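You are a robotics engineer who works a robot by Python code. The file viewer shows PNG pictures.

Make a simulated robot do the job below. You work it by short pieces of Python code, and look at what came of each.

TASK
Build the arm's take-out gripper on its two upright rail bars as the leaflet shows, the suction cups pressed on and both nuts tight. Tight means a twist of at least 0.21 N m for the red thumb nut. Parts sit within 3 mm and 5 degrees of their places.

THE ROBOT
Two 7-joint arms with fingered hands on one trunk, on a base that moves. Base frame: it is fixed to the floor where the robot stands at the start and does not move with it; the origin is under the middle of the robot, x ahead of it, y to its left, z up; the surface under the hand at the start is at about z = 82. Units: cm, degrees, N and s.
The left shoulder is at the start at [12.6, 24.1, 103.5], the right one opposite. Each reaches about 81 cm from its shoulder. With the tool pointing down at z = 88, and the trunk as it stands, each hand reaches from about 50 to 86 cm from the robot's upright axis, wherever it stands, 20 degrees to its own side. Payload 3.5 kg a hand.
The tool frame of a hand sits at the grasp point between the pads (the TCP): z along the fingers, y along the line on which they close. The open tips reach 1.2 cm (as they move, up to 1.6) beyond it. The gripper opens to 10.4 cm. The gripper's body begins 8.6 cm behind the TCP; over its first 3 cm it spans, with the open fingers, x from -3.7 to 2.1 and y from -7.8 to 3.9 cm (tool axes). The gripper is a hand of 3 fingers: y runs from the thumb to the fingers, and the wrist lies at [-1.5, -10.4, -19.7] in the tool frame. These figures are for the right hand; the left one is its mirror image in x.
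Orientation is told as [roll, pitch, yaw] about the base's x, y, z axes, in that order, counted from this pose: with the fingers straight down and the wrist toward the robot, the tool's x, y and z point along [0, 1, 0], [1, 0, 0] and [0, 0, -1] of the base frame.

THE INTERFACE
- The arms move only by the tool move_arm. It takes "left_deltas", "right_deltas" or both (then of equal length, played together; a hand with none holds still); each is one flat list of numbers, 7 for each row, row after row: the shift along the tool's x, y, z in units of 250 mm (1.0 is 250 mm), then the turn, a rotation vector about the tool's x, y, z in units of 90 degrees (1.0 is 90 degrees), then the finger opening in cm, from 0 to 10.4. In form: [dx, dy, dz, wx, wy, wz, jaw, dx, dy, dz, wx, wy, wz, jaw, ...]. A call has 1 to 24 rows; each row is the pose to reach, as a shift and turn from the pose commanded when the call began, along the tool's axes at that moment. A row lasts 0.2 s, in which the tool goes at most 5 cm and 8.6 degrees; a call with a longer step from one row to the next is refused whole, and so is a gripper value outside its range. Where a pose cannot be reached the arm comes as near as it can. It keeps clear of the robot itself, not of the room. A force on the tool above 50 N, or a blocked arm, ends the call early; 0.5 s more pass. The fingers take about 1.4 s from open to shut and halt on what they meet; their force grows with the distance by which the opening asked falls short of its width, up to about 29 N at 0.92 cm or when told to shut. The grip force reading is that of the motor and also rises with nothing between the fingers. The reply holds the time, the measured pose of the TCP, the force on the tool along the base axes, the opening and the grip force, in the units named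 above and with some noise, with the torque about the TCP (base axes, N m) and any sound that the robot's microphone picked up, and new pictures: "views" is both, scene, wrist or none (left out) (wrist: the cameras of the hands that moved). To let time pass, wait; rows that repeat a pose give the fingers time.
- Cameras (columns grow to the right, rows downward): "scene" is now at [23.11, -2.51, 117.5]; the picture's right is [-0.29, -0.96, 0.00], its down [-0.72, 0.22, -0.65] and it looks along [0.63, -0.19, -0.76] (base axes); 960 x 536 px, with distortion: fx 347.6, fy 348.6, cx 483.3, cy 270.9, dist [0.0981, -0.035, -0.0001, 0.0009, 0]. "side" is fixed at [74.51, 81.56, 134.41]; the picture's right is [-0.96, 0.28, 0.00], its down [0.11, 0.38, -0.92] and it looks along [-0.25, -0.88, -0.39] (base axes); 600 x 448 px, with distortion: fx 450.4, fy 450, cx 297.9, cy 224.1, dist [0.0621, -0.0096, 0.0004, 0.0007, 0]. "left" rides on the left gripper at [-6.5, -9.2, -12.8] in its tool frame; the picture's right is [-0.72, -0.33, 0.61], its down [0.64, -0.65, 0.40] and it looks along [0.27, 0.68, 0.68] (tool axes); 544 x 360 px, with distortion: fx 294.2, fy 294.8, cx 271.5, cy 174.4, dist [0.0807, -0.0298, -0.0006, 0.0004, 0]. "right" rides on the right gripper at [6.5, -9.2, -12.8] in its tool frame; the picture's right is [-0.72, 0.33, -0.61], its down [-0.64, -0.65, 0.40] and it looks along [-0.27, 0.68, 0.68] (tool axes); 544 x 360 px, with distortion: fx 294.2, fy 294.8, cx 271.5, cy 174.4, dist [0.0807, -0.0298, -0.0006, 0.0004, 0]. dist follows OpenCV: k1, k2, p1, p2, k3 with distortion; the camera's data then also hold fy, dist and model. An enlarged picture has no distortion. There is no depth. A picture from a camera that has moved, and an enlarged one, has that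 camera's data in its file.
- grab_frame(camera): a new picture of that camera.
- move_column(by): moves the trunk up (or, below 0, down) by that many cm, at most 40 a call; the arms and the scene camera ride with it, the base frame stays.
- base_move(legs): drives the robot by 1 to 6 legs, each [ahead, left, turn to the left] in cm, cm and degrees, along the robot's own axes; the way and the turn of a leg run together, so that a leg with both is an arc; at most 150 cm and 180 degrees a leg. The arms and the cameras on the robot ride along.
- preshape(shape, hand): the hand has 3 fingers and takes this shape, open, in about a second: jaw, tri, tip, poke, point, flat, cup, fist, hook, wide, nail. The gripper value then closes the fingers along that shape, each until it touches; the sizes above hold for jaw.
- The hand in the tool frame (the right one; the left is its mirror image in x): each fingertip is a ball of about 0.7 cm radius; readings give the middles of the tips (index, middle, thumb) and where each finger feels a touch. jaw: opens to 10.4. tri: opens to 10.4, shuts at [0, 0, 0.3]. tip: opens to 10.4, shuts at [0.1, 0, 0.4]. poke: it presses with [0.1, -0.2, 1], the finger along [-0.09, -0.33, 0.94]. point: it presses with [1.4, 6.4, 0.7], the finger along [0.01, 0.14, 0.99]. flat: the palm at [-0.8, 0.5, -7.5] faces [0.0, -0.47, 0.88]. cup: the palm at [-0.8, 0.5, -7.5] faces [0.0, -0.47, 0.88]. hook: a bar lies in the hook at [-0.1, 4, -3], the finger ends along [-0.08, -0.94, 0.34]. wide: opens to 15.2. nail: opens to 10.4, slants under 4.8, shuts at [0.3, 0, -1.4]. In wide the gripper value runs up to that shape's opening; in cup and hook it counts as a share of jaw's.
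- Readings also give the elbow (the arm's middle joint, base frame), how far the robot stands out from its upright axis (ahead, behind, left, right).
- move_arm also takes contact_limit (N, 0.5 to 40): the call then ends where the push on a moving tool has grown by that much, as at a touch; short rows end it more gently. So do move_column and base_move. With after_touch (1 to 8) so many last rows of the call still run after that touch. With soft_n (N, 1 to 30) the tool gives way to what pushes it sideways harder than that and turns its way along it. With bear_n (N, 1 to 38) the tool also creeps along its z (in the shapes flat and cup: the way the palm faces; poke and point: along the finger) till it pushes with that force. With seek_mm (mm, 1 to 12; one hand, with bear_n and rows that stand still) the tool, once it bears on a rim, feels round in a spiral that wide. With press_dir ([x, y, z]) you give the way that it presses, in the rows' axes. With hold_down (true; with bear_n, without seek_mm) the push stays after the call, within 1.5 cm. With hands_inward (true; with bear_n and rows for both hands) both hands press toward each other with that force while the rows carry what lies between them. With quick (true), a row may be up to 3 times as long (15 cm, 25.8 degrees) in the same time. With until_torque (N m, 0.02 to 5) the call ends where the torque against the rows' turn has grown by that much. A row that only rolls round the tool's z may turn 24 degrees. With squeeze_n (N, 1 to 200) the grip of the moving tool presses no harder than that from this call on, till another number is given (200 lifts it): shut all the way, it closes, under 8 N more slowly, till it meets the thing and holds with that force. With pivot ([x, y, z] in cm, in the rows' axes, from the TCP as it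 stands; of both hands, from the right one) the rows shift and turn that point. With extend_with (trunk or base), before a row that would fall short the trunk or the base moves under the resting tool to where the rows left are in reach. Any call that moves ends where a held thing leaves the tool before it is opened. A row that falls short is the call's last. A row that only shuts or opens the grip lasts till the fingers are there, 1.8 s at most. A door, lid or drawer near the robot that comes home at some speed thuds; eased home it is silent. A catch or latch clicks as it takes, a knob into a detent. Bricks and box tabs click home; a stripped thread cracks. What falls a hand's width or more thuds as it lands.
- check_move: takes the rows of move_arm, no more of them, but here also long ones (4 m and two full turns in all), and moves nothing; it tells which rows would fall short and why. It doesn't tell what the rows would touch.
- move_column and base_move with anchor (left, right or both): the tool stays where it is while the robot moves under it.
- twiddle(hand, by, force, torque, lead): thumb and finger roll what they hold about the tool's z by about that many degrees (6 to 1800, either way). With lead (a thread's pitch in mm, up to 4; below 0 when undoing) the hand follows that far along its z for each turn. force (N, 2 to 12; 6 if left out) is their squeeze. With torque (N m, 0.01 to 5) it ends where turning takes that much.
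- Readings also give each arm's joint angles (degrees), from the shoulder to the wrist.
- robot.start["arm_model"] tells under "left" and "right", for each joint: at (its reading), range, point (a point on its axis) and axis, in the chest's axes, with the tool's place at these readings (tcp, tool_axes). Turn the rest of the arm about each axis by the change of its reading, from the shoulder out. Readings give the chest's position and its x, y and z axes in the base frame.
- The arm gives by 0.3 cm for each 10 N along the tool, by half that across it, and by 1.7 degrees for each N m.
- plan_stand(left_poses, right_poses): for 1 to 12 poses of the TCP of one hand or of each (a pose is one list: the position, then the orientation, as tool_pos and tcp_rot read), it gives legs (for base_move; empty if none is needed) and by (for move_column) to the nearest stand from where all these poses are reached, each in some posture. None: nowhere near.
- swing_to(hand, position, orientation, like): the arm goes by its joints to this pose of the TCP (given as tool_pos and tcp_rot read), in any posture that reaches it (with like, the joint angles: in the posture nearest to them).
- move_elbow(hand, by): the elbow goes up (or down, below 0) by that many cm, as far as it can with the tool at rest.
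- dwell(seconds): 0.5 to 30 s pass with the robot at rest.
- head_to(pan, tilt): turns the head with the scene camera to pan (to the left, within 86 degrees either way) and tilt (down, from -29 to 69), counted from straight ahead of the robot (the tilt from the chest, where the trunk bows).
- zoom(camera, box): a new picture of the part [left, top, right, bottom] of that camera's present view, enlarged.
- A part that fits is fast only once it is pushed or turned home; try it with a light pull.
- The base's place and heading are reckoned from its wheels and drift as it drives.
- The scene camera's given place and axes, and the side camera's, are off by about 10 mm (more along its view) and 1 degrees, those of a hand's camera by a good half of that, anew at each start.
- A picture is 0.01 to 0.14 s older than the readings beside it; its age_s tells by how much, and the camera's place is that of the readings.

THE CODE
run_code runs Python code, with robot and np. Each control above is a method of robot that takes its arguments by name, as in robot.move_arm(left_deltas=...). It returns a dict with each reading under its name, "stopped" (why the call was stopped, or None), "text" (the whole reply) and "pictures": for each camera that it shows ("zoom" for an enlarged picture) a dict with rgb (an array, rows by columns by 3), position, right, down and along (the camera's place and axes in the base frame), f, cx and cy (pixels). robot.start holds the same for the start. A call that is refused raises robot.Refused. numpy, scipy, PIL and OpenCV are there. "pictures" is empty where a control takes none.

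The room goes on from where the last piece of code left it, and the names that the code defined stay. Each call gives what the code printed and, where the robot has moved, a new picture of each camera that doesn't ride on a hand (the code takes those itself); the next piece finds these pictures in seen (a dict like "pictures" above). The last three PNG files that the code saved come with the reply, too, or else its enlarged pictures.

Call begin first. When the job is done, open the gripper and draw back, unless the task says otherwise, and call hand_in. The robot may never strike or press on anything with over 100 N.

Request:
begin()

```text
The code runs in /workdir/runs/start0.
clock: 0.0
left_tool_pos: [55.07, 16.4, 120.42]
left_tcp_rot: [0.1, 0.0, 0.0]
left_contact_force: [0.5, 0.2, -0.4]
left_moment: [0.01, 0.02, 0.0]
left_grip_width: 10.37
left_gripper_force: 0.0
left_shape: jaw
left_fingertips: [[-0.54, 5.8, 0.32], [1.03, 6.01, 0.41], [-0.13, -5.92, 0.23]]
left_joint angles: [138.6, 25.4, -60.2, 76.7, 77.8, -115.2, 47.2]
left_elbow: [36.07, 34.84, 119.86]
right_tool_pos: [42.04, -21.6, 127.26]
right_tcp_rot: [0.1, 0.0, 0.0]
right_contact_force: [-0.3, 0.4, -0.1]
right_moment: [0.02, -0.01, 0.0]
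right_grip_width: 10.35
right_gripper_force: 0.0
right_shape: jaw
right_fingertips: [[0.64, 5.78, 0.35], [-1.05, 5.91, 0.39], [0.02, -5.85, 0.12]]
right_joint angles: [167.9, 37.9, -81.1, 82.4, 106.9, -115.2, 49.8]
right_elbow: [24.4, -40.21, 125.98]
trunk travel left (down, up): [-13.5, 61.9]
robot x, y, heading: [0.03, 0.33, 0.2]
stands out: [62.7, 24.0, 42.5, 47.3]
chest position: [10.6, 0.01, 104.18]
chest axes: [[0.9552, 0.0, -0.296], [0.0, 1.0, 0.0], [0.296, 0.0, 0.9552]]
head pan, tilt: [-16.7, 49.2]
at 0 s; pictures: scene, side
```

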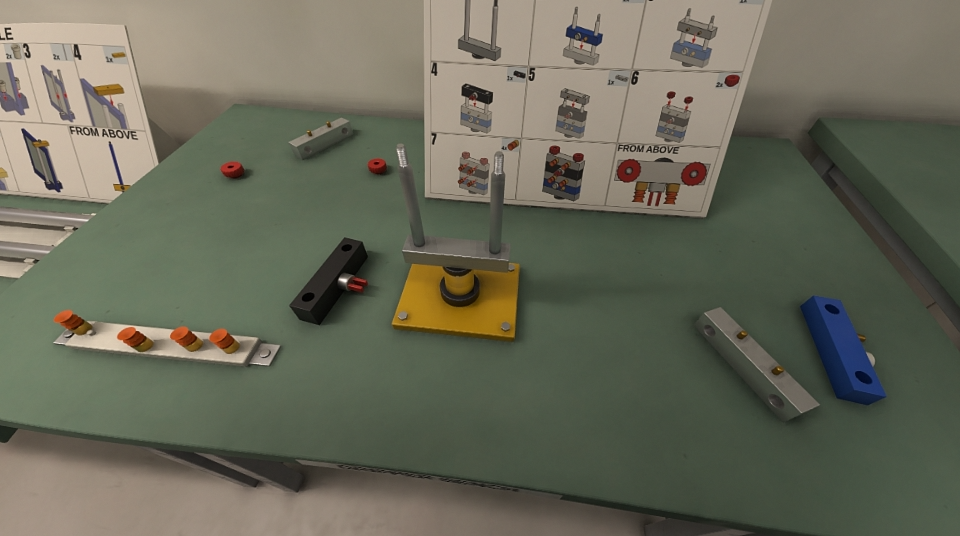

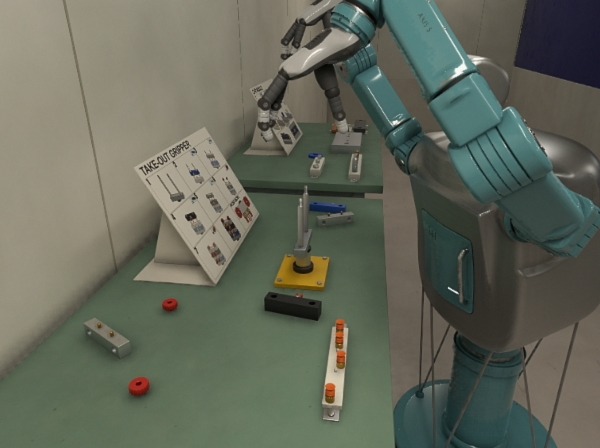

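```python
print(robot.start.keys())
print(robot.start['arm_model'])
r=robot.head_to(pan=-25,tilt=30)
print(r['text'])
from PIL import Image
Image.fromarray(r['pictures']['scene']['rgb']).save('s.png')
print({k:v for k,v in r['pictures']['scene'].items() if k!='rgb'})
```

```text
dict_keys(['stopped', 'text', 'clock', 'left_tool_pos', 'left_tcp_rot', 'left_contact_force', 'left_moment', 'left_grip_width', 'left_gripper_force', 'left_shape', 'left_fingertips', 'left_joint angles', 'left_elbow', 'right_tool_pos', 'right_tcp_rot', 'right_contact_force', 'right_moment', 'right_grip_width', 'right_gripper_force', 'right_shape', 'right_fingertips', 'right_joint angles', 'right_elbow', 'trunk travel left (down, up)', 'robot x, y, heading', 'stands out', 'chest position', 'chest axes', 'head pan, tilt', 'pictures', 'arm_model'])
{'left': {'at': [138.58, 25.4, -60.22, 76.66, 77.76, -115.17, 47.2], 'range': [[-66.0, 170.0], [-23.0, 147.0], [-147.0, 147.0], [2.0, 144.0], [-164.0, 164.0], [-115.0, 115.0], [-172.0, 172.0]], 'point': [[2.0, 17.35, 0.0], [2.0, 24.05, 0.0], [7.41, 27.93, 6.13], [19.66, 34.73, 22.18], [21.55, 30.54, 30.33], [21.84, 17.97, 44.48], [26.3, 17.97, 41.26]], 'axis': [[0.0, -1.0, 0.0], [-0.7498, 0.0, 0.6616], [-0.5977, -0.4289, -0.6774], [0.7917, -0.4487, -0.4145], [-0.0151, 0.664, -0.7476], [-0.429, -0.6797, -0.595], [-0.811, -0.0003, 0.585]], 'slides': [False, False, False, False, False, False, False], 'tcp': [37.65, 16.46, 28.72], 'tool_axes': [[-0.0004, 1.0, -0.0001], [0.9553, 0.0004, 0.2956], [0.2956, 0.0, -0.9553]]}, 'right': {'at': [167.92, 37.89, -81.05, 82.38, 106.92, -115.16, 49.83], 'range': [[-66.0, 170.0], [-23.0, 147.0], [-147.0, 147.0], [2.0, 144.0], [-164.0, 164.0], [-115.0, 115.0], [-172.0, 172.0]], 'point': [[2.0, -17.35, 0.0], [2.0, -24.05, 0.0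], [3.49, -29.61, 6.98], [6.91, -40.33, 25.07], [7.36, -36.22, 33.47], [7.3, -23.13, 47.15], [11.76, -23.14, 43.93]], 'axis': [[0.0, -1.0, 0.0], [0.9779, 0.0, -0.2092], [0.1651, -0.6141, 0.7717], [-0.986, -0.1227, 0.1133], [-0.003, 0.6913, 0.7225], [0.4467, -0.6455, 0.6195], [0.811, -0.0001, -0.585]], 'slides': [False, False, False, False, False, False, False], 'tcp': [23.11, -21.63, 31.39], 'tool_axes': [[0.0004, 1.0, 0.0003], [0.9553, -0.0005, 0.2957], [0.2957, 0.0002, -0.9553]]}}
clock: 1.2
left_tool_pos: [55.07, 16.41, 120.42]
left_tcp_rot: [0.1, 0.0, 0.0]
left_contact_force: [-0.2, -1.0, 0.3]
left_moment: [0.0, -0.02, 0.01]
left_grip_width: 10.37
left_gripper_force: 0.1
left_shape: jaw
left_fingertips: [[-0.54, 5.8, 0.32], [1.03, 6.01, 0.41], [-0.13, -5.92, 0.23]]
left_joint angles: [138.6, 25.4, -60.2, 76.7, 77.8, -115.2, 47.2]
left_elbow: [36.07, 34.84, 119.86]
right_tool_pos: [42.04, -21.61, 127.26]
right_tcp_rot: [0.1, 0.0, 0.0]
right_contact_force: [0.3, -0.9, -0.9]
right_moment: [-0.02, -0.01, 0.02]
right_grip_width: 10.35
right_gripper_force: 0.1
right_shape: jaw
right_fingertips: [[0.64, 5.78, 0.35], [-1.05, 5.91, 0.39], [0.02, -5.85, 0.12]]
right_joint angles: [167.9, 37.9, -81.1, 82.4, 106.9, -115.2, 49.8]
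right_elbow: [24.4, -40.21, 125.98]
trunk travel left (down, up): [-13.5, 61.9]
robot x, y, heading: [0.03, 0.33, 0.2]
stands out: [62.7, 24.0, 42.5, 47.3]
chest position: [10.6, 0.01, 104.18]
chest axes: [[0.9552, 0.0, -0.296], [0.0, 1.0, 0.0], [0.296, 0.0, 0.9552]]
head pan, tilt: [-25.0, 30.1]
{'position': array([ 24.09,  -4.38, 120.72]), 'right': array([-0.4234, -0.9059,  0.    ]), 'down': array([-0.4542,  0.2123, -0.8653]), 'along': array([ 0.7839, -0.3663, -0.5013]), 'f': 347.6, 'cx': 483.3, 'cy': 270.9, 'fy': 348.6, 'dist': array([ 0.0981, -0.035 , -0.0001,  0.0009,  0.    ]), 'model': 'radial', 'age_s': 0.039}
at 1 s; pictures: scene, side, s.png
```

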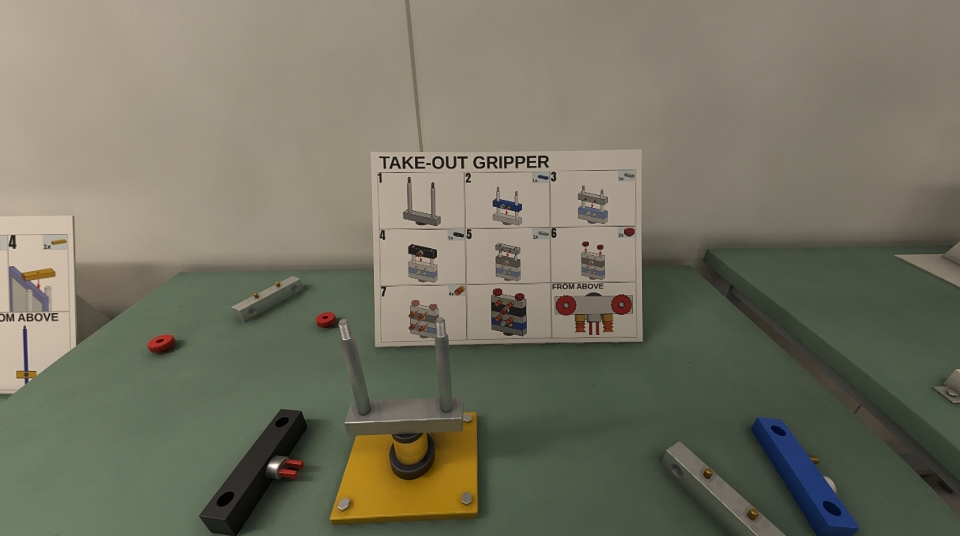

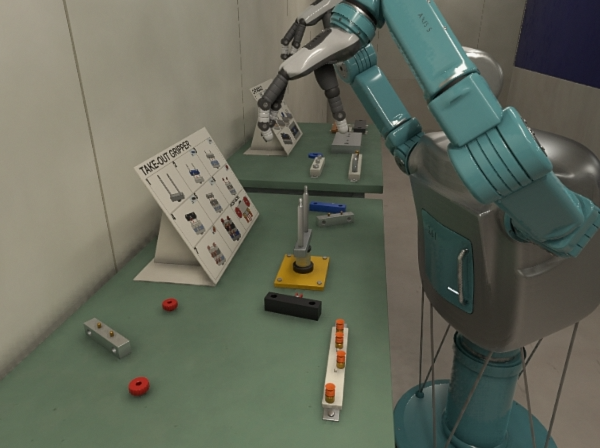

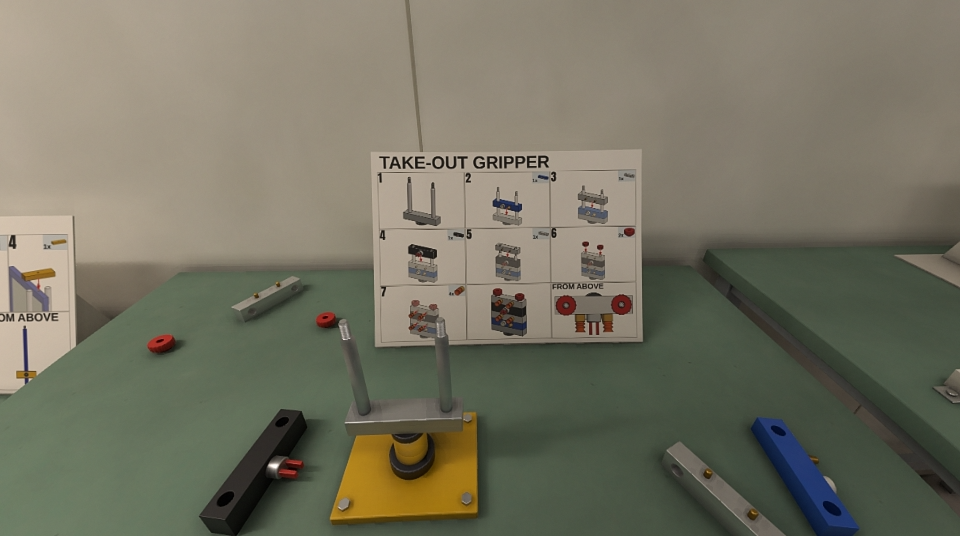

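```python
import cv2
def Z(cam,box,name):
    r=robot.zoom(camera=cam,box=list(box))
    p=r['pictures']['zoom']
    Image.fromarray(p['rgb']).save(name+'.png')
    return p
p=Z('scene',[370,145,650,350],'z1')
print(p['rgb'].shape, {k:v for k,v in p.items() if k!='rgb'})
p=Z('scene',[460,168,645,232],'z2')
p=Z('scene',[460,280,645,345],'z3')
```

```text
(538, 960, 3) {'position': array([ 24.09,  -4.38, 120.72]), 'right': array([-0.4234, -0.9059,  0.    ]), 'down': array([-0.4542,  0.2123, -0.8653]), 'along': array([ 0.7839, -0.3663, -0.5013]), 'f': 923.4, 'cx': 412.2, 'cy': 329.1, 'age_s': 0.039}
at 1 s; pictures: z1.png, z2.png, z3.png
```

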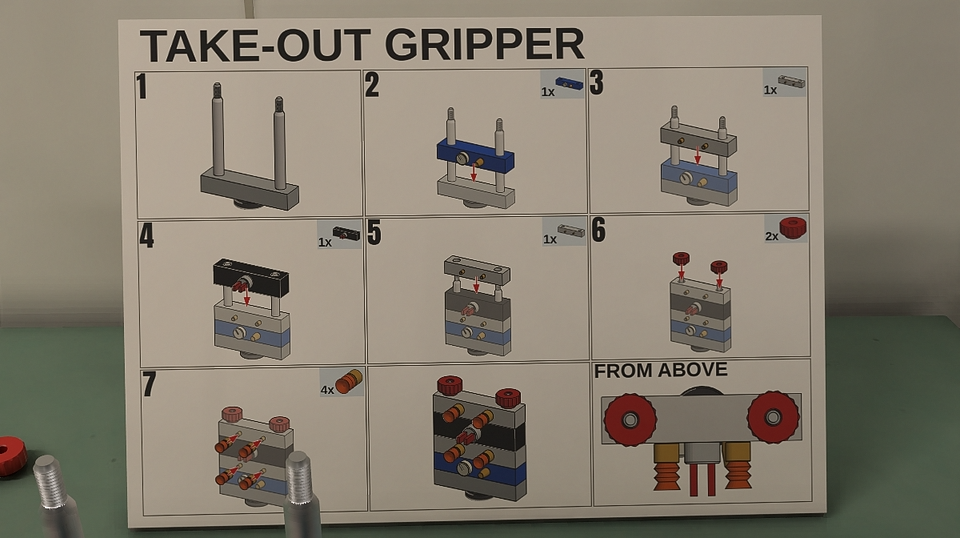

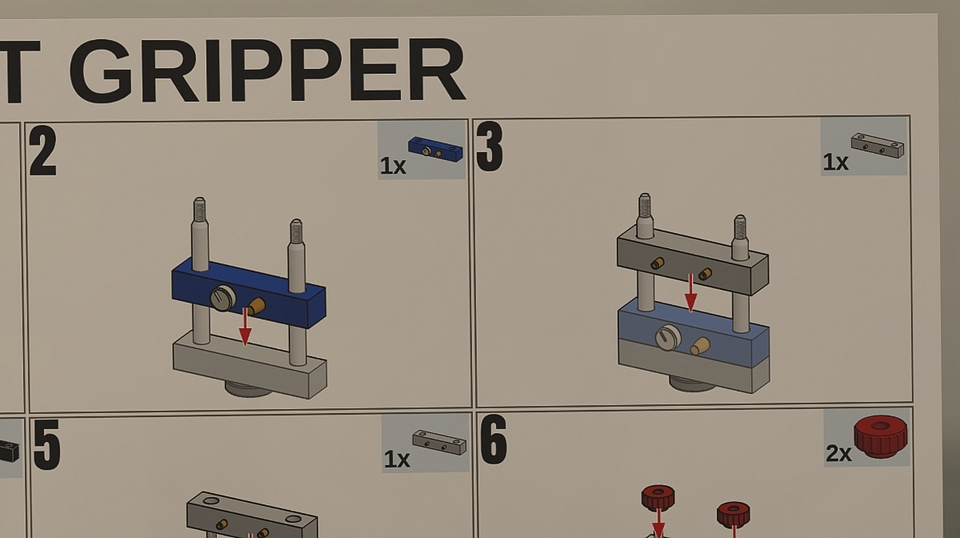

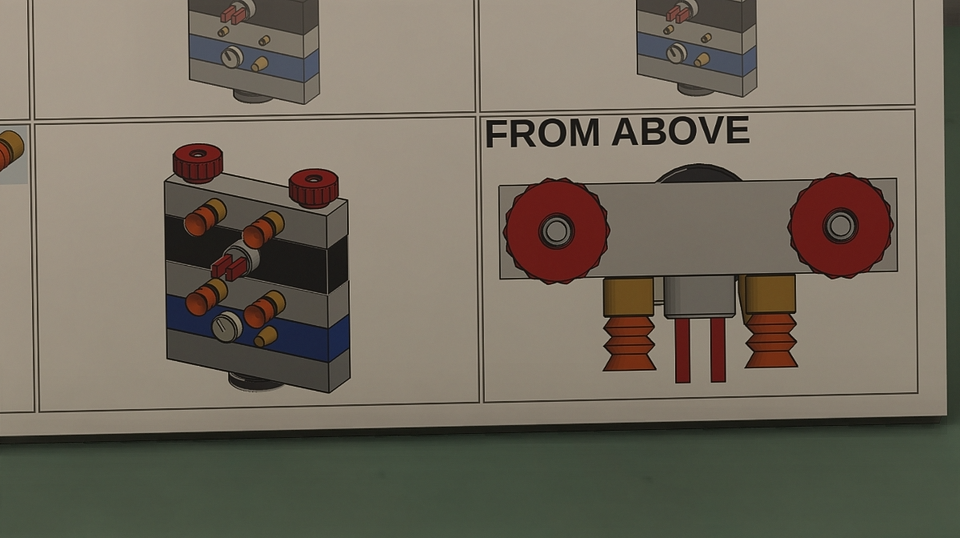

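```python
p=Z('scene',[375,226,480,285],'z1')
p=Z('scene',[375,283,480,342],'z2')
p=Z('scene',[470,224,645,285],'z3')
```

```text
at 1 s; pictures: z1.png, z2.png, z3.png
```

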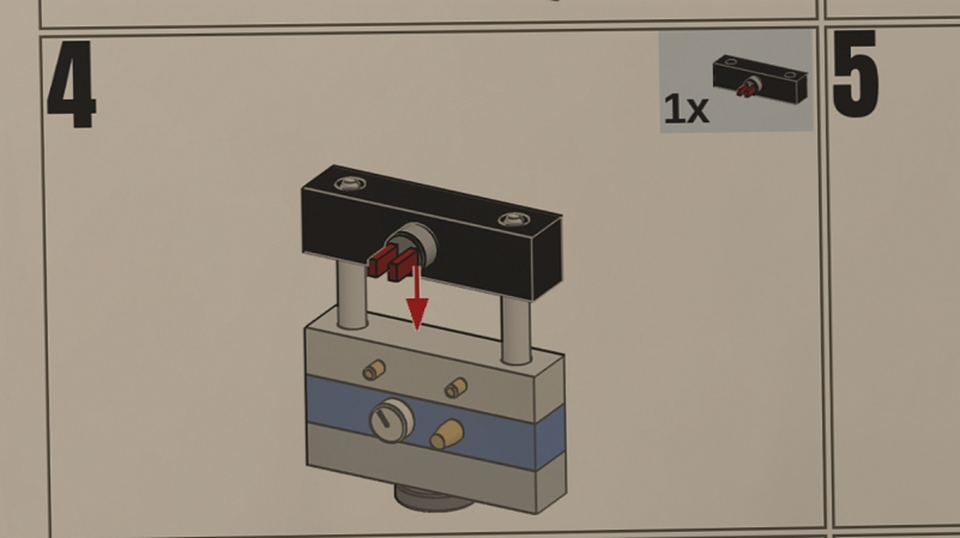

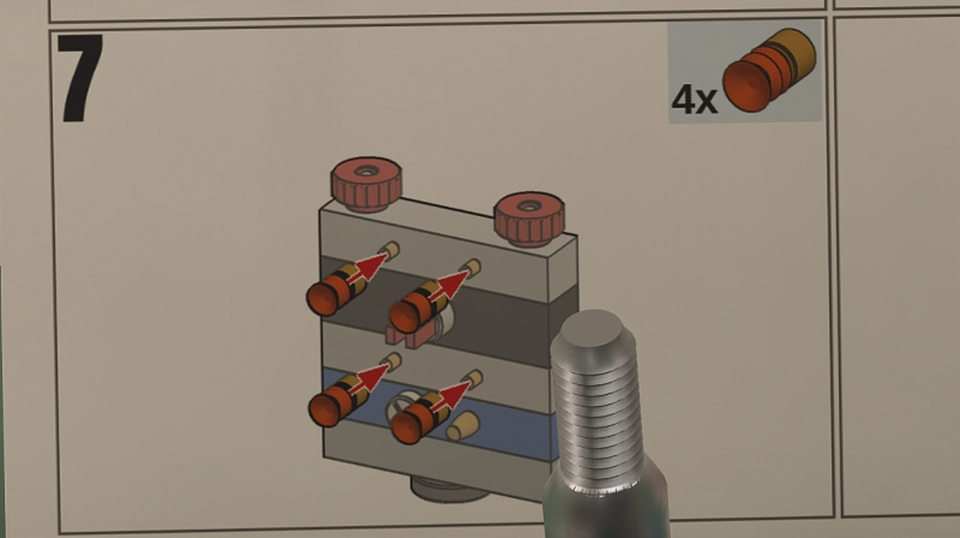

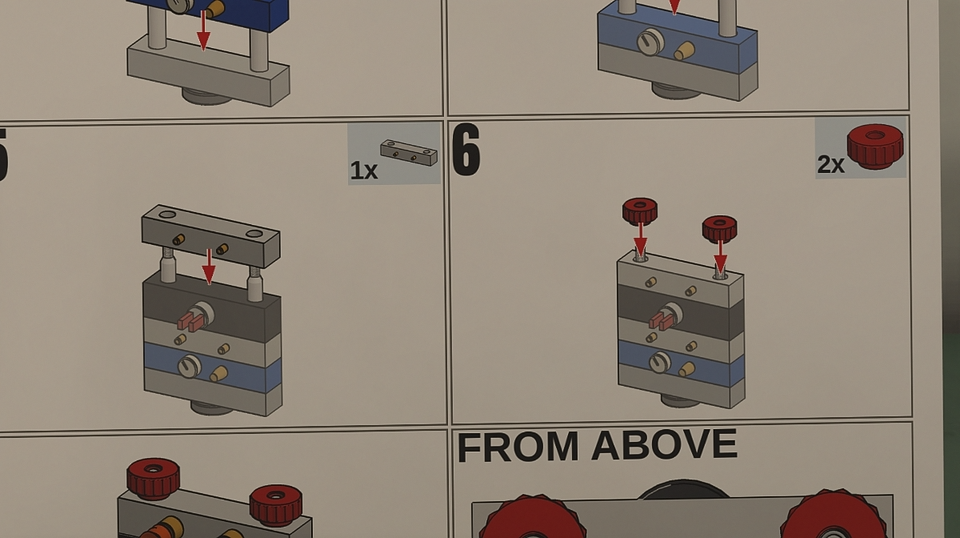

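```python
r=robot.head_to(pan=-16.7,tilt=49)
S0=r['pictures']['scene']
Image.fromarray(S0['rgb']).save('s0.png')
zA=Z('scene',[680,280,920,430],'z1')
zB=Z('scene',[280,130,560,350],'z2')
zC=Z('scene',[210,105,400,200],'z3')
```

```text
at 2 s; pictures: scene, side, z1.png, z2.png, z3.png
```

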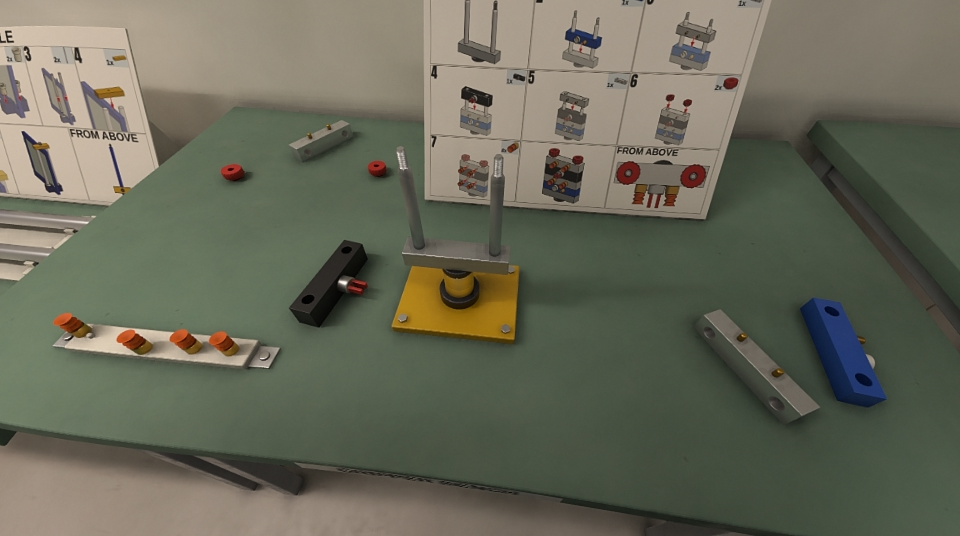

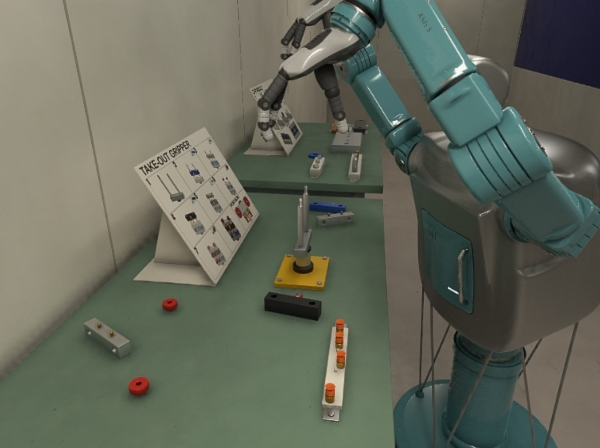

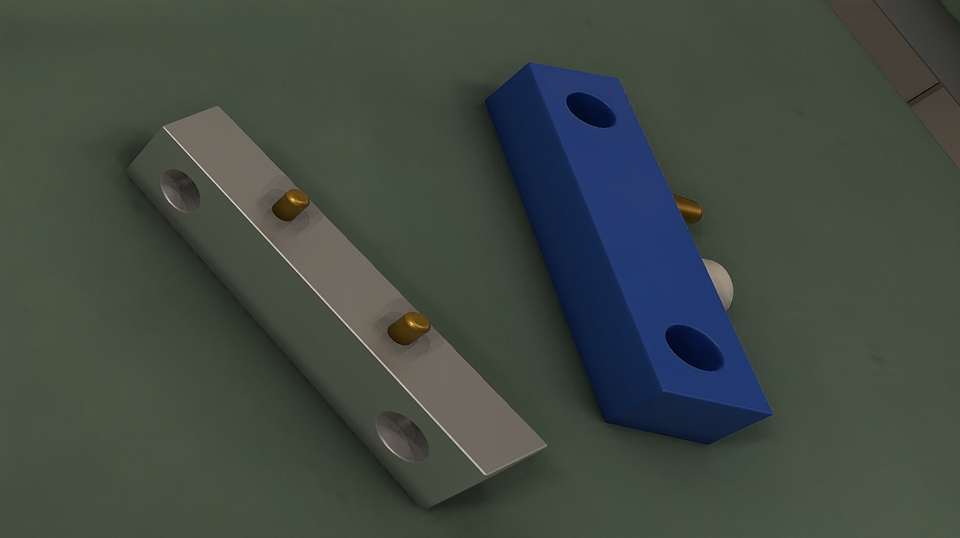

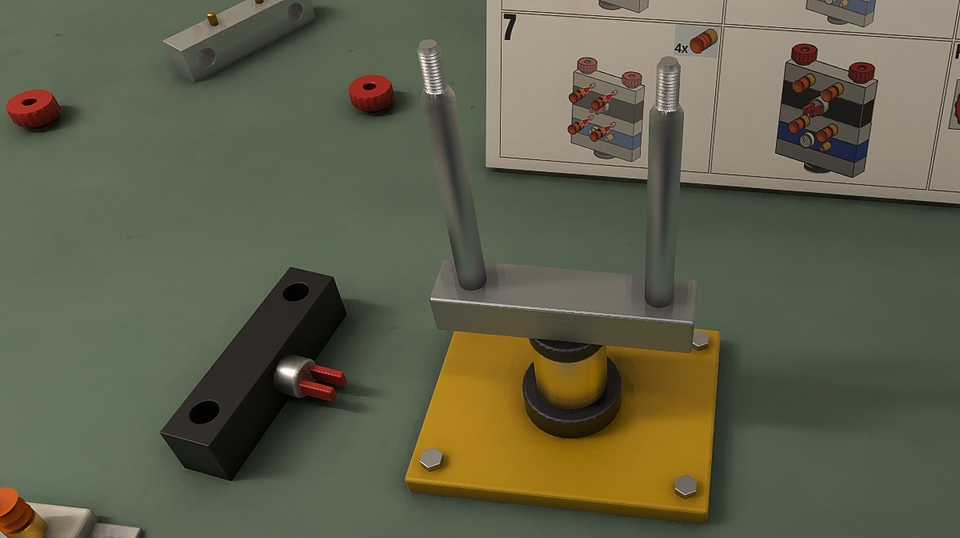

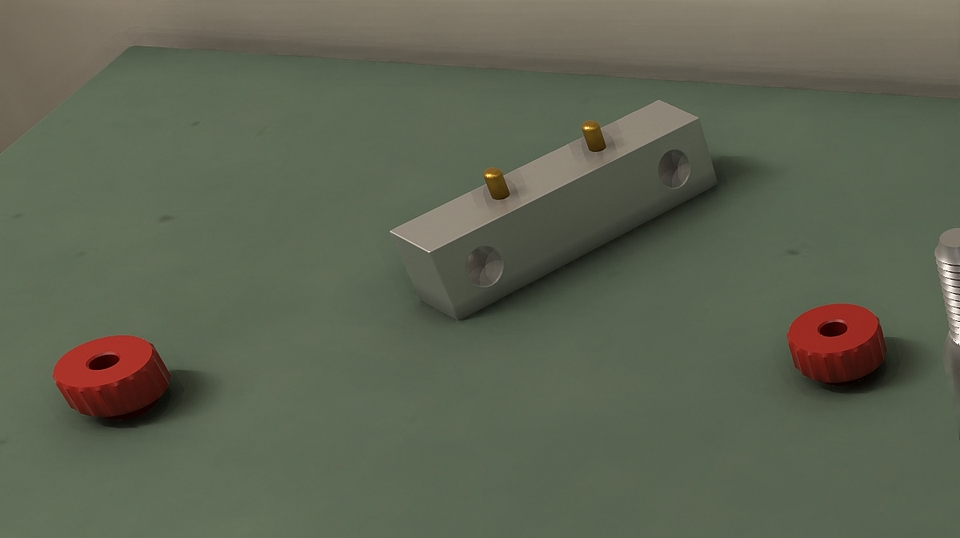

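```python
zD=Z('scene',[40,290,300,390],'z1')
zE=Z('side',[230,170,400,330],'z2')
zF=Z('side',[260,290,420,430],'z3')
print({k:v for k,v in zE.items() if k!='rgb'})
```

```text
{'position': array([ 74.51,  81.56, 134.41]), 'right': array([-0.961 ,  0.2766,  0.    ]), 'down': array([ 0.1084,  0.3766, -0.92  ]), 'along': array([-0.2544, -0.8841, -0.3918]), 'f': 1259.9, 'cx': 252.4, 'cy': 151.3, 'age_s': 0.028}
at 2 s; pictures: z1.png, z2.png, z3.png
```

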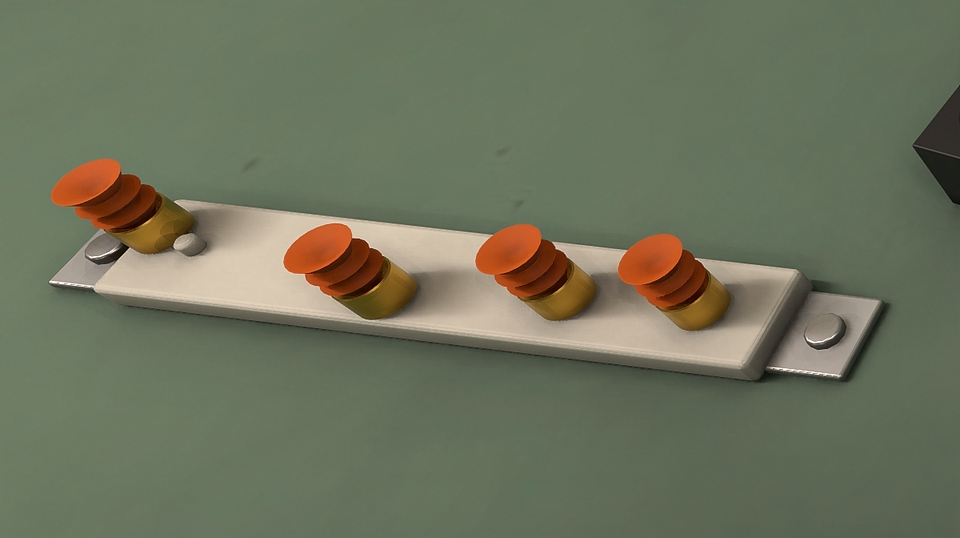

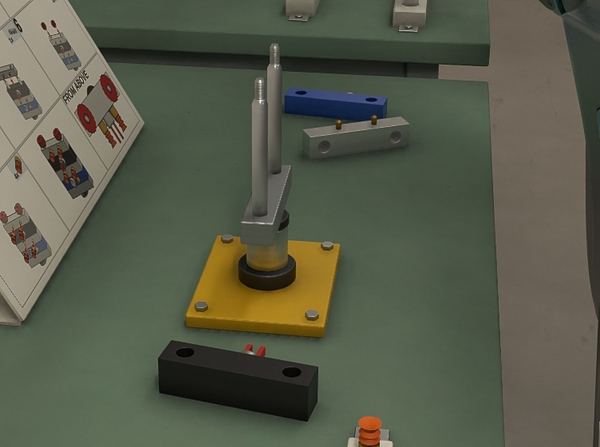

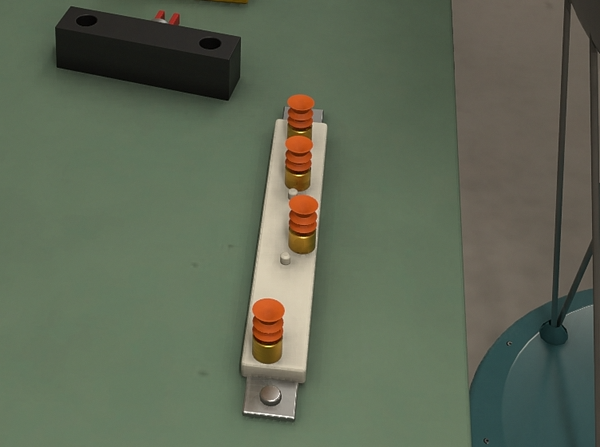

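```python
from scipy.spatial.transform import Rotation as Rot
np.set_printoptions(precision=2,suppress=True)
def ray(p,u,v):
    if 'dist' in p and p.get('dist') is not None:
        K=np.array([[p['f'],0,p['cx']],[0,p.get('fy',p['f']),p['cy']],[0,0,1]])
        x,y=cv2.undistortPoints(np.array([[[u,v]]],float),K,np.array(p['dist'],float))[0,0]
    else:
        x,y=(u-p['cx'])/p['f'],(v-p['cy'])/p['f']
    d=np.array(p['along'])+x*np.array(p['right'])+y*np.array(p['down'])
    return np.array(p['position'],float),d/np.linalg.norm(d)
def onz(p,u,v,z):
    o,d=ray(p,u,v); return o+d*(z-o[2])/d[2]
def tri(*obs):
    A=np.zeros((3,3));b=np.zeros(3);rs=[]
    for p,u,v in obs:
        o,d=ray(p,u,v);M=np.eye(3)-np.outer(d,d);A+=M;b+=M@o;rs.append((o,M))
    X=np.linalg.solve(A,b)
    return X,np.array([np.linalg.norm(M@(X-o)) for o,M in rs])
def proj(p,X):
    d=np.array(X,float)-p['position']
    x,y,z=d@p['right'],d@p['down'],d@p['along'];x/=z;y/=z
    if 'dist' in p and p.get('dist') is not None:
        k1,k2,p1,p2,k3=p['dist'];r2=x*x+y*y;f=1+k1*r2+k2*r2*r2+k3*r2**3
        x,y=x*f+2*p1*x*y+p2*(r2+2*x*x),y*f+p1*(r2+2*y*y)+2*p2*x*y
    return np.array([p['cx']+p['f']*x,p['cy']+p.get('fy',p['f'])*y])
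print('railL top',tri((zB,428,45),(zE,260,80)))
print('railR top',tri((zB,668,61),(zE,275,46)))
print('railL bottom',tri((zB,472,282),(zE,260,212)))
print('railR bottom',tri((zB,659,299),(zE,275,171)))
print('bolt FL',tri((zB,431,458),(zE,312,314)))
print('bolt FR',tri((zB,686,484),(zE,327,245)))
print('black h far',tri((zB,295,292),(zE,185,352)))
print('black h near',tri((zB,204,412),(zE,292,372)))
print('blue h far',tri((zA,591,110),(zE,299,92)))
print('blue h near',tri((zA,695,348),(zE,371,99)))
print('grey nip far',tri((zA,297,196),(zE,339,122)))
print('grey nip near',tri((zA,418,320),(zE,374,117)))
for (a,b) in [((85,183),(268,310)),((318,248),(303,204)),((508,248),(299,144)),((650,258),(301,102))]:
    print('cup',tri((zD,*a),(zF,*b)))
print('nutL',onz(zC,103,362,83.5),'nutR',onz(zC,832,328,83.5))
print('grey2',onz(zC,492,172,85),onz(zC,590,125,85))
for uv in [(0,425),(300,462),(600,500),(900,530),(235,107),(790,140),(425,200),(708,218)]:
    print(uv,onz(S0,*uv,82))
```

```text
railL top (array([ 49.56,  -3.51, 102.64]), array([0.22, 0.22]))
railR top (array([ 46.21, -10.6 , 102.75]), array([0.22, 0.22]))
railL bottom (array([49.62, -3.42, 91.75]), array([0.24, 0.24]))
railR bottom (array([ 46.25, -10.56,  91.84]), array([0.31, 0.31]))
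bolt FL (array([46.56,  0.12, 84.17]), array([0.4, 0.4]))
bolt FR (array([ 41.7 , -10.48,  84.36]), array([0.49, 0.49]))
black h far (array([57.81,  5.21, 85.66]), array([0.27, 0.27]))
black h near (array([51.18,  9.6 , 85.51]), array([0.32, 0.32]))
blue h far (array([ 33.56, -42.8 ,  86.1 ]), array([0.33, 0.33]))
blue h near (array([ 26.91, -38.46,  86.27]), array([0.51, 0.51]))
grey nip far (array([ 33.16, -31.38,  87.  ]), array([0.53, 0.53]))
grey nip near (array([ 29.32, -31.56,  87.06]), array([0.56, 0.56]))
cup (array([55.52, 32.45, 85.96]), array([0.1, 0.1]))
cup (array([51.34, 25.83, 85.96]), array([0.18, 0.18]))
cup (array([49.82, 21.11, 85.99]), array([0.25, 0.25]))
cup (array([48.38, 17.54, 86.02]), array([0.29, 0.29]))
nutL [84.81 22.48 83.5 ] nutR [80.04 -0.25 83.5 ]
grey2 [90.9  10.11 85.  ] [93.44  6.77 85.  ]
(0, 425) [47.56 37.67 82.  ]
(300, 462) [35.93 10.75 82.  ]
(600, 500) [ 25.63 -13.5   82.  ]
(900, 530) [ 17.4  -35.18  82.  ]
(235, 107) [112.25  25.93  82.  ]
(790, 140) [ 67.33 -75.22  82.  ]
(425, 200) [70.34 -6.71 82.  ]
(708, 218) [ 53.24 -46.8   82.  ]
at 2 s; pictures: none, as the robot has not moved
```

```python
R0=np.array([[0,1,0],[1,0,0],[0,0,-1]],float).T
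def rpy2R(rpy): return Rot.from_euler('xyz',rpy,degrees=True).as_matrix()@R0
def R2rpy(R): return Rot.from_matrix(R@R0.T).as_euler('xyz',degrees=True)
ST={}
def upd(r):
    for k,v in r.items():
        if k not in('pictures',): ST[k]=v
    return r
upd(robot.start)
def pose(h): return np.array(ST[h+'_tool_pos'],float),rpy2R(ST[h+'_tcp_rot'])
def brief(r,h):
    s=f"t={r['clock']} {h} pos={r[h+'_tool_pos']} rot={r[h+'_tcp_rot']} F={r[h+'_contact_force']} M={r[h+'_moment']} w={r[h+'_grip_width']} gf={r[h+'_gripper_force']} q={r[h+'_joint angles']} stop={r['stopped']}"
    extra=[l for l in r['text'].split('\n') if not any(l.startswith(k) for k in ['clock','left_tool','left_tcp','left_contact','left_moment','left_grip','left_shape','left_fingertips','left_joint','left_elbow','right_tool','right_tcp','right_contact','right_moment','right_grip','right_shape','right_fingertips','right_joint','right_elbow','trunk travel','robot x','stands out','chest ','head pan'])]
    print(s,'|',' ; '.join(extra))
r=upd(robot.head_to(pan=85,tilt=45));Image.fromarray(r['pictures']['scene']['rgb']).save('z1.png')
r=upd(robot.head_to(pan=-85,tilt=45));Image.fromarray(r['pictures']['scene']['rgb']).save('z2.png')
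r=upd(robot.head_to(pan=0,tilt=45))
```

```text
at 10 s; pictures: scene, side, z1.png, z2.png
```

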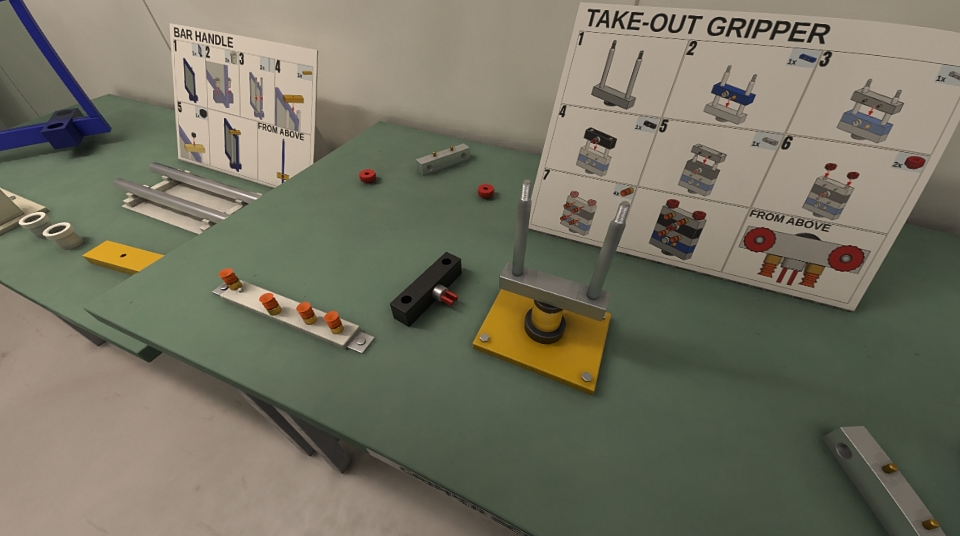

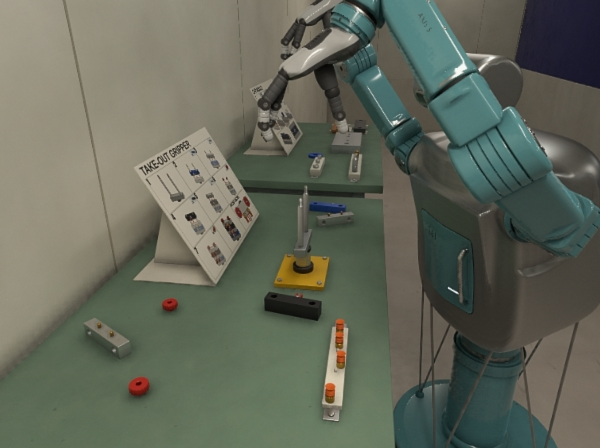

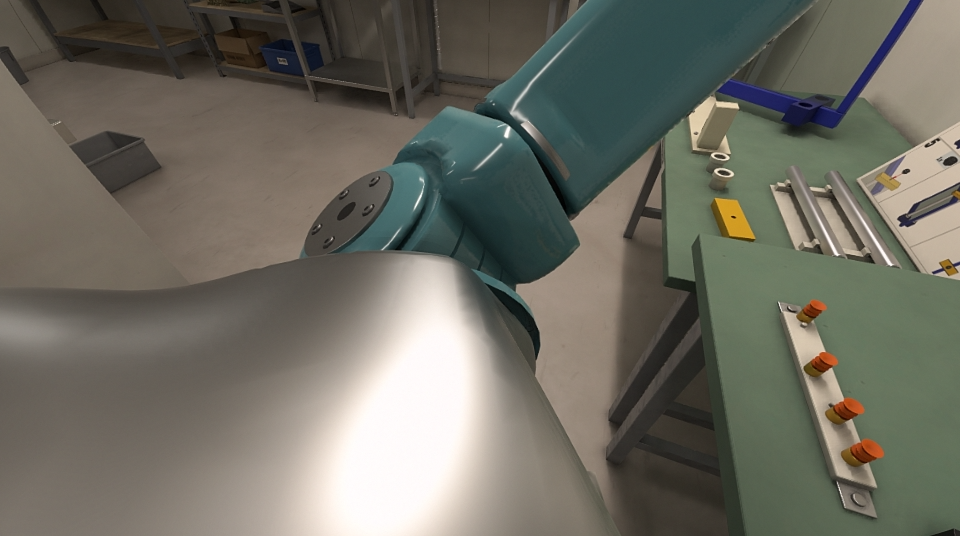

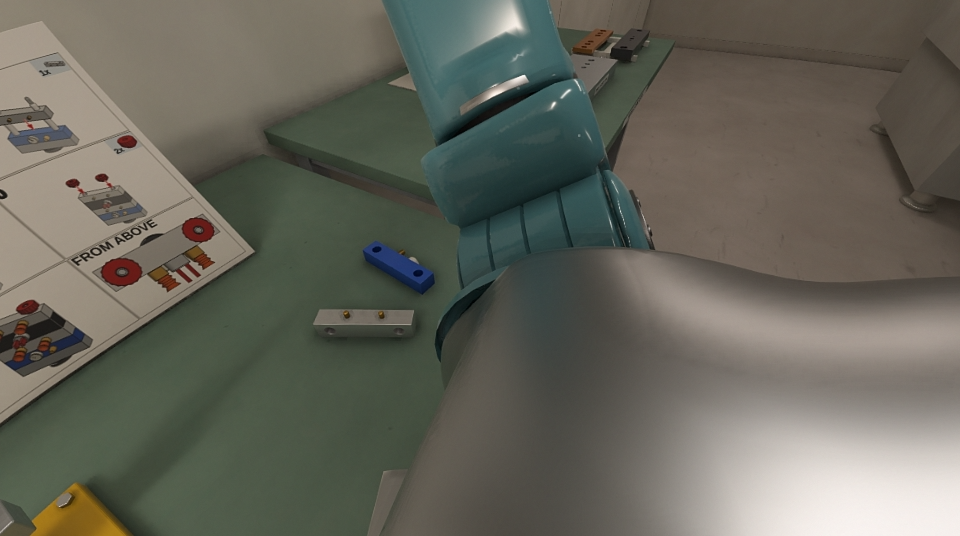

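```python
r=upd(robot.head_to(pan=85,tilt=30));pL=r['pictures']['scene'];Image.fromarray(pL['rgb']).save('z1.png')
r=upd(robot.head_to(pan=-85,tilt=30));pR=r['pictures']['scene'];Image.fromarray(pR['rgb']).save('z2.png')
r=upd(robot.head_to(pan=0,tilt=45))
for p in (pL,pR): print({k:v for k,v in p.items() if k in('position','right','down','along')})
```

```text
{'position': array([ 15.61,  10.31, 120.72]), 'right': array([ 1.  , -0.09,  0.  ]), 'down': array([-0.04, -0.5 , -0.87]), 'along': array([ 0.07,  0.86, -0.5 ])}
{'position': array([ 15.64, -10.3 , 120.72]), 'right': array([-1.  , -0.09,  0.  ]), 'down': array([-0.04,  0.5 , -0.87]), 'along': array([ 0.08, -0.86, -0.5 ])}
at 17 s; pictures: scene, side, z1.png, z2.png
```

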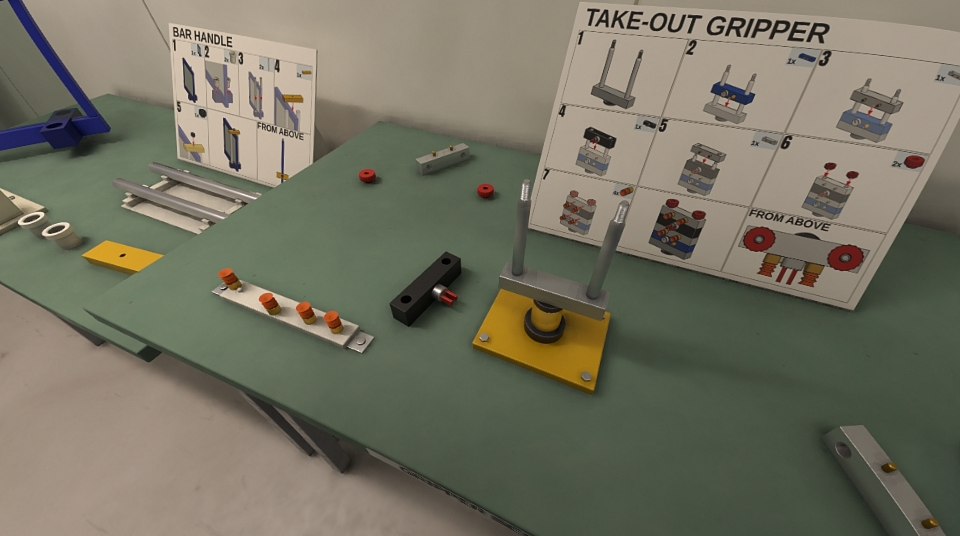

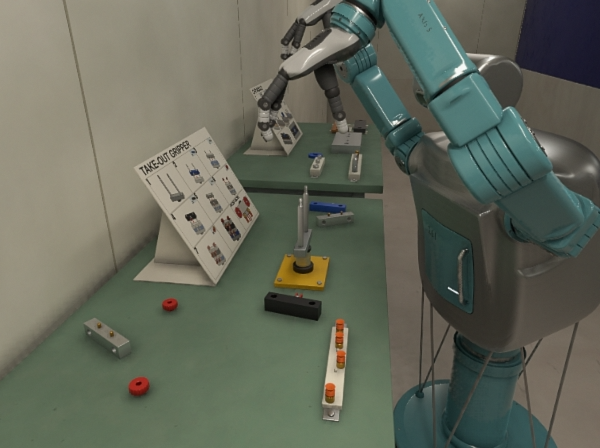

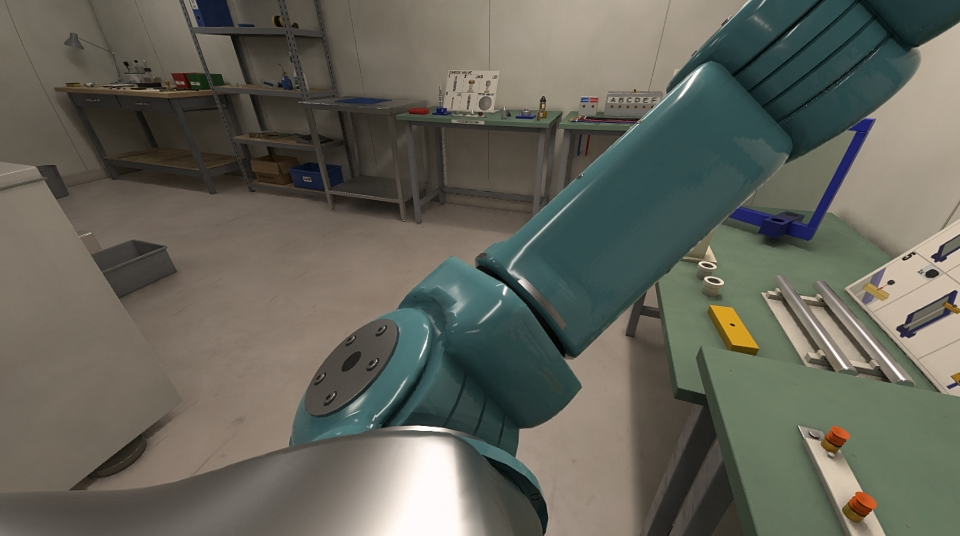

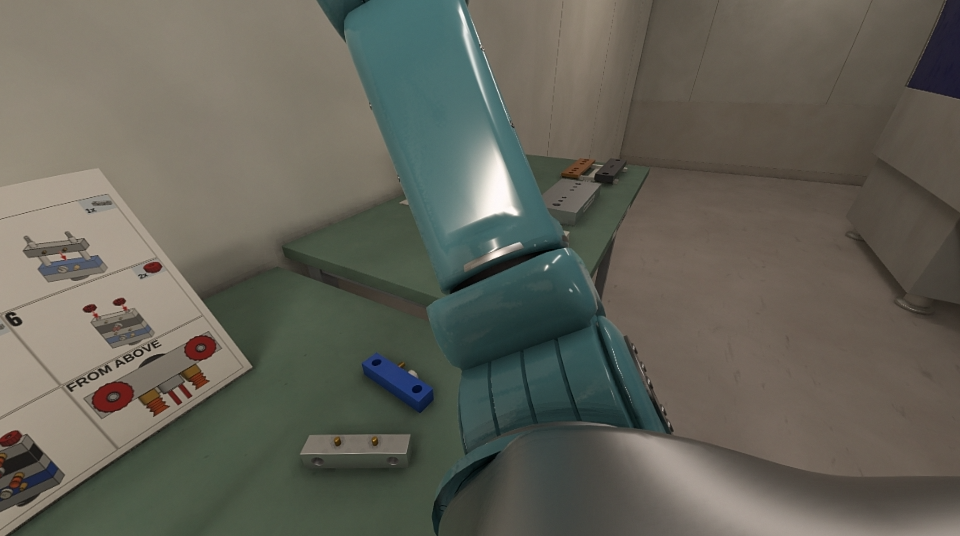

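```python
a=np.radians(-25.3);U=np.array([np.cos(a),np.sin(a),0]);V=np.array([-np.sin(a),np.cos(a),0])
for p,uv,z in [(pL,(125,460),0),(pL,(183,402),8),(pR,(915,305),0),(pR,(855,235),0)]:
    X=onz(p,*uv,z);print(X,X@U,X@V)
AM=robot.start['arm_model']
def fk(h,q,chest=None,axes=None,full=False):
    m=AM[h];c=np.array(ST['chest position'] if chest is None else chest,float);A=np.array(ST['chest axes'] if axes is None else axes,float).T
    Rr=np.eye(3);t=np.zeros(3);pts=[]
    for i in range(7):
        ax=np.array(m['axis'][i]);ax=ax/np.linalg.norm(ax);p=np.array(m['point'][i])
        pts.append(c+A@(Rr@p+t))
        Ri=Rot.from_rotvec(ax*np.radians(q[i]-m['at'][i])).as_matrix()
        t=Rr@(p-Ri@p)+t;Rr=Rr@Ri
    P=c+A@(Rr@np.array(m['tcp'])+t);Rt=A@Rr@np.array(m['tool_axes']).T
    return (P,Rt,np.array(pts)) if full else (P,Rt)
for h in('left','right'):
    P,Rt,pts=fk(h,ST[h+'_joint angles'],full=True);print(P,R2rpy(Rt));print(pts, (pts-P)@Rt)
```

```text
[-101.33   98.93    0.  ] -133.89280631014566 46.133946966263494
[-89.87 115.36   8.  ] -130.55212397727038 65.89237059408053
[-209.4  -201.57    0.  ] -103.17282227277096 -271.72720533403634
[-249.81 -299.29    0.  ] -97.94823480984368 -377.3372569832469
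[ 55.03  16.46 120.48] [ 0.02  0.02 -0.03]
[[ 12.51  17.36 103.59]
 [ 12.51  24.06 103.59]
 [ 19.49  27.94 107.84]
 [ 35.94  34.74 119.56]
 [ 40.15  30.55 126.78]
 [ 44.59  17.97 140.22]
 [ 47.9   17.97 135.82]] [[  0.88 -42.51  16.91]
 [  7.58 -42.52  16.91]
 [ 11.46 -35.54  12.66]
 [ 18.27 -19.1    0.94]
 [ 14.08 -14.89  -6.29]
 [  1.51 -10.44 -19.73]
 [  1.51  -7.14 -15.33]]
[ 41.98 -21.65 127.29] [-0.06  0.08 -0.07]
[[ 12.51 -17.34 103.59]
 [ 12.51 -24.04 103.59]
 [ 16.   -29.6  109.81]
 [ 24.63 -40.32 126.07]
 [ 27.56 -36.21 133.96]
 [ 31.57 -23.12 147.03]
 [ 34.87 -23.14 142.64]] [[  4.3  -29.45  23.74]
 [ -2.4  -29.44  23.74]
 [ -7.96 -25.95  17.52]
 [-18.69 -17.33   1.26]
 [-14.59 -14.42  -6.64]
 [ -1.5  -10.44 -19.73]
 [ -1.51  -7.13 -15.34]]
at 17 s; pictures: none, as the robot has not moved
```

```python
r=upd(robot.base_move(legs=[[-9.3,17.4,0],[0,0,-25.5]]))
print(r['text'])
```

```text
clock: 19.6
left_tool_pos: [47.13, 8.28, 120.35]
left_tcp_rot: [0.0, 0.0, -26.1]
left_contact_force: [-0.6, -0.3, -0.4]
left_moment: [0.03, -0.02, 0.02]
left_grip_width: 10.37
left_gripper_force: 0.0
left_shape: jaw
left_fingertips: [[-0.54, 5.8, 0.32], [1.03, 6.01, 0.41], [-0.13, -5.92, 0.23]]
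left_joint angles: [138.6, 25.4, -60.2, 76.7, 77.8, -115.2, 47.2]
left_elbow: [37.74, 32.84, 119.54]
right_tool_pos: [18.5, -20.07, 127.19]
right_tcp_rot: [-0.1, -0.1, -26.1]
right_contact_force: [0.4, 0.3, -0.3]
right_moment: [-0.01, -0.05, 0.03]
right_grip_width: 10.35
right_gripper_force: 0.1
right_shape: jaw
right_fingertips: [[0.64, 5.78, 0.35], [-1.05, 5.91, 0.39], [0.02, -5.85, 0.12]]
right_joint angles: [167.9, 37.9, -81.0, 82.4, 106.9, -115.2, 49.8]
right_elbow: [-5.01, -29.19, 125.98]
trunk travel left (down, up): [-13.5, 61.9]
robot x, y, heading: [-9.57, 18.21, -26.2]
stands out: [62.7, 24.0, 42.5, 47.3]
chest position: [-0.14, 13.04, 104.17]
chest axes: [[0.8576, -0.4205, -0.2961], [0.4402, 0.8979, -0.0002], [0.2659, -0.1302, 0.9552]]
head pan, tilt: [0.0, 45.1]
at 20 s; pictures: scene, side
```

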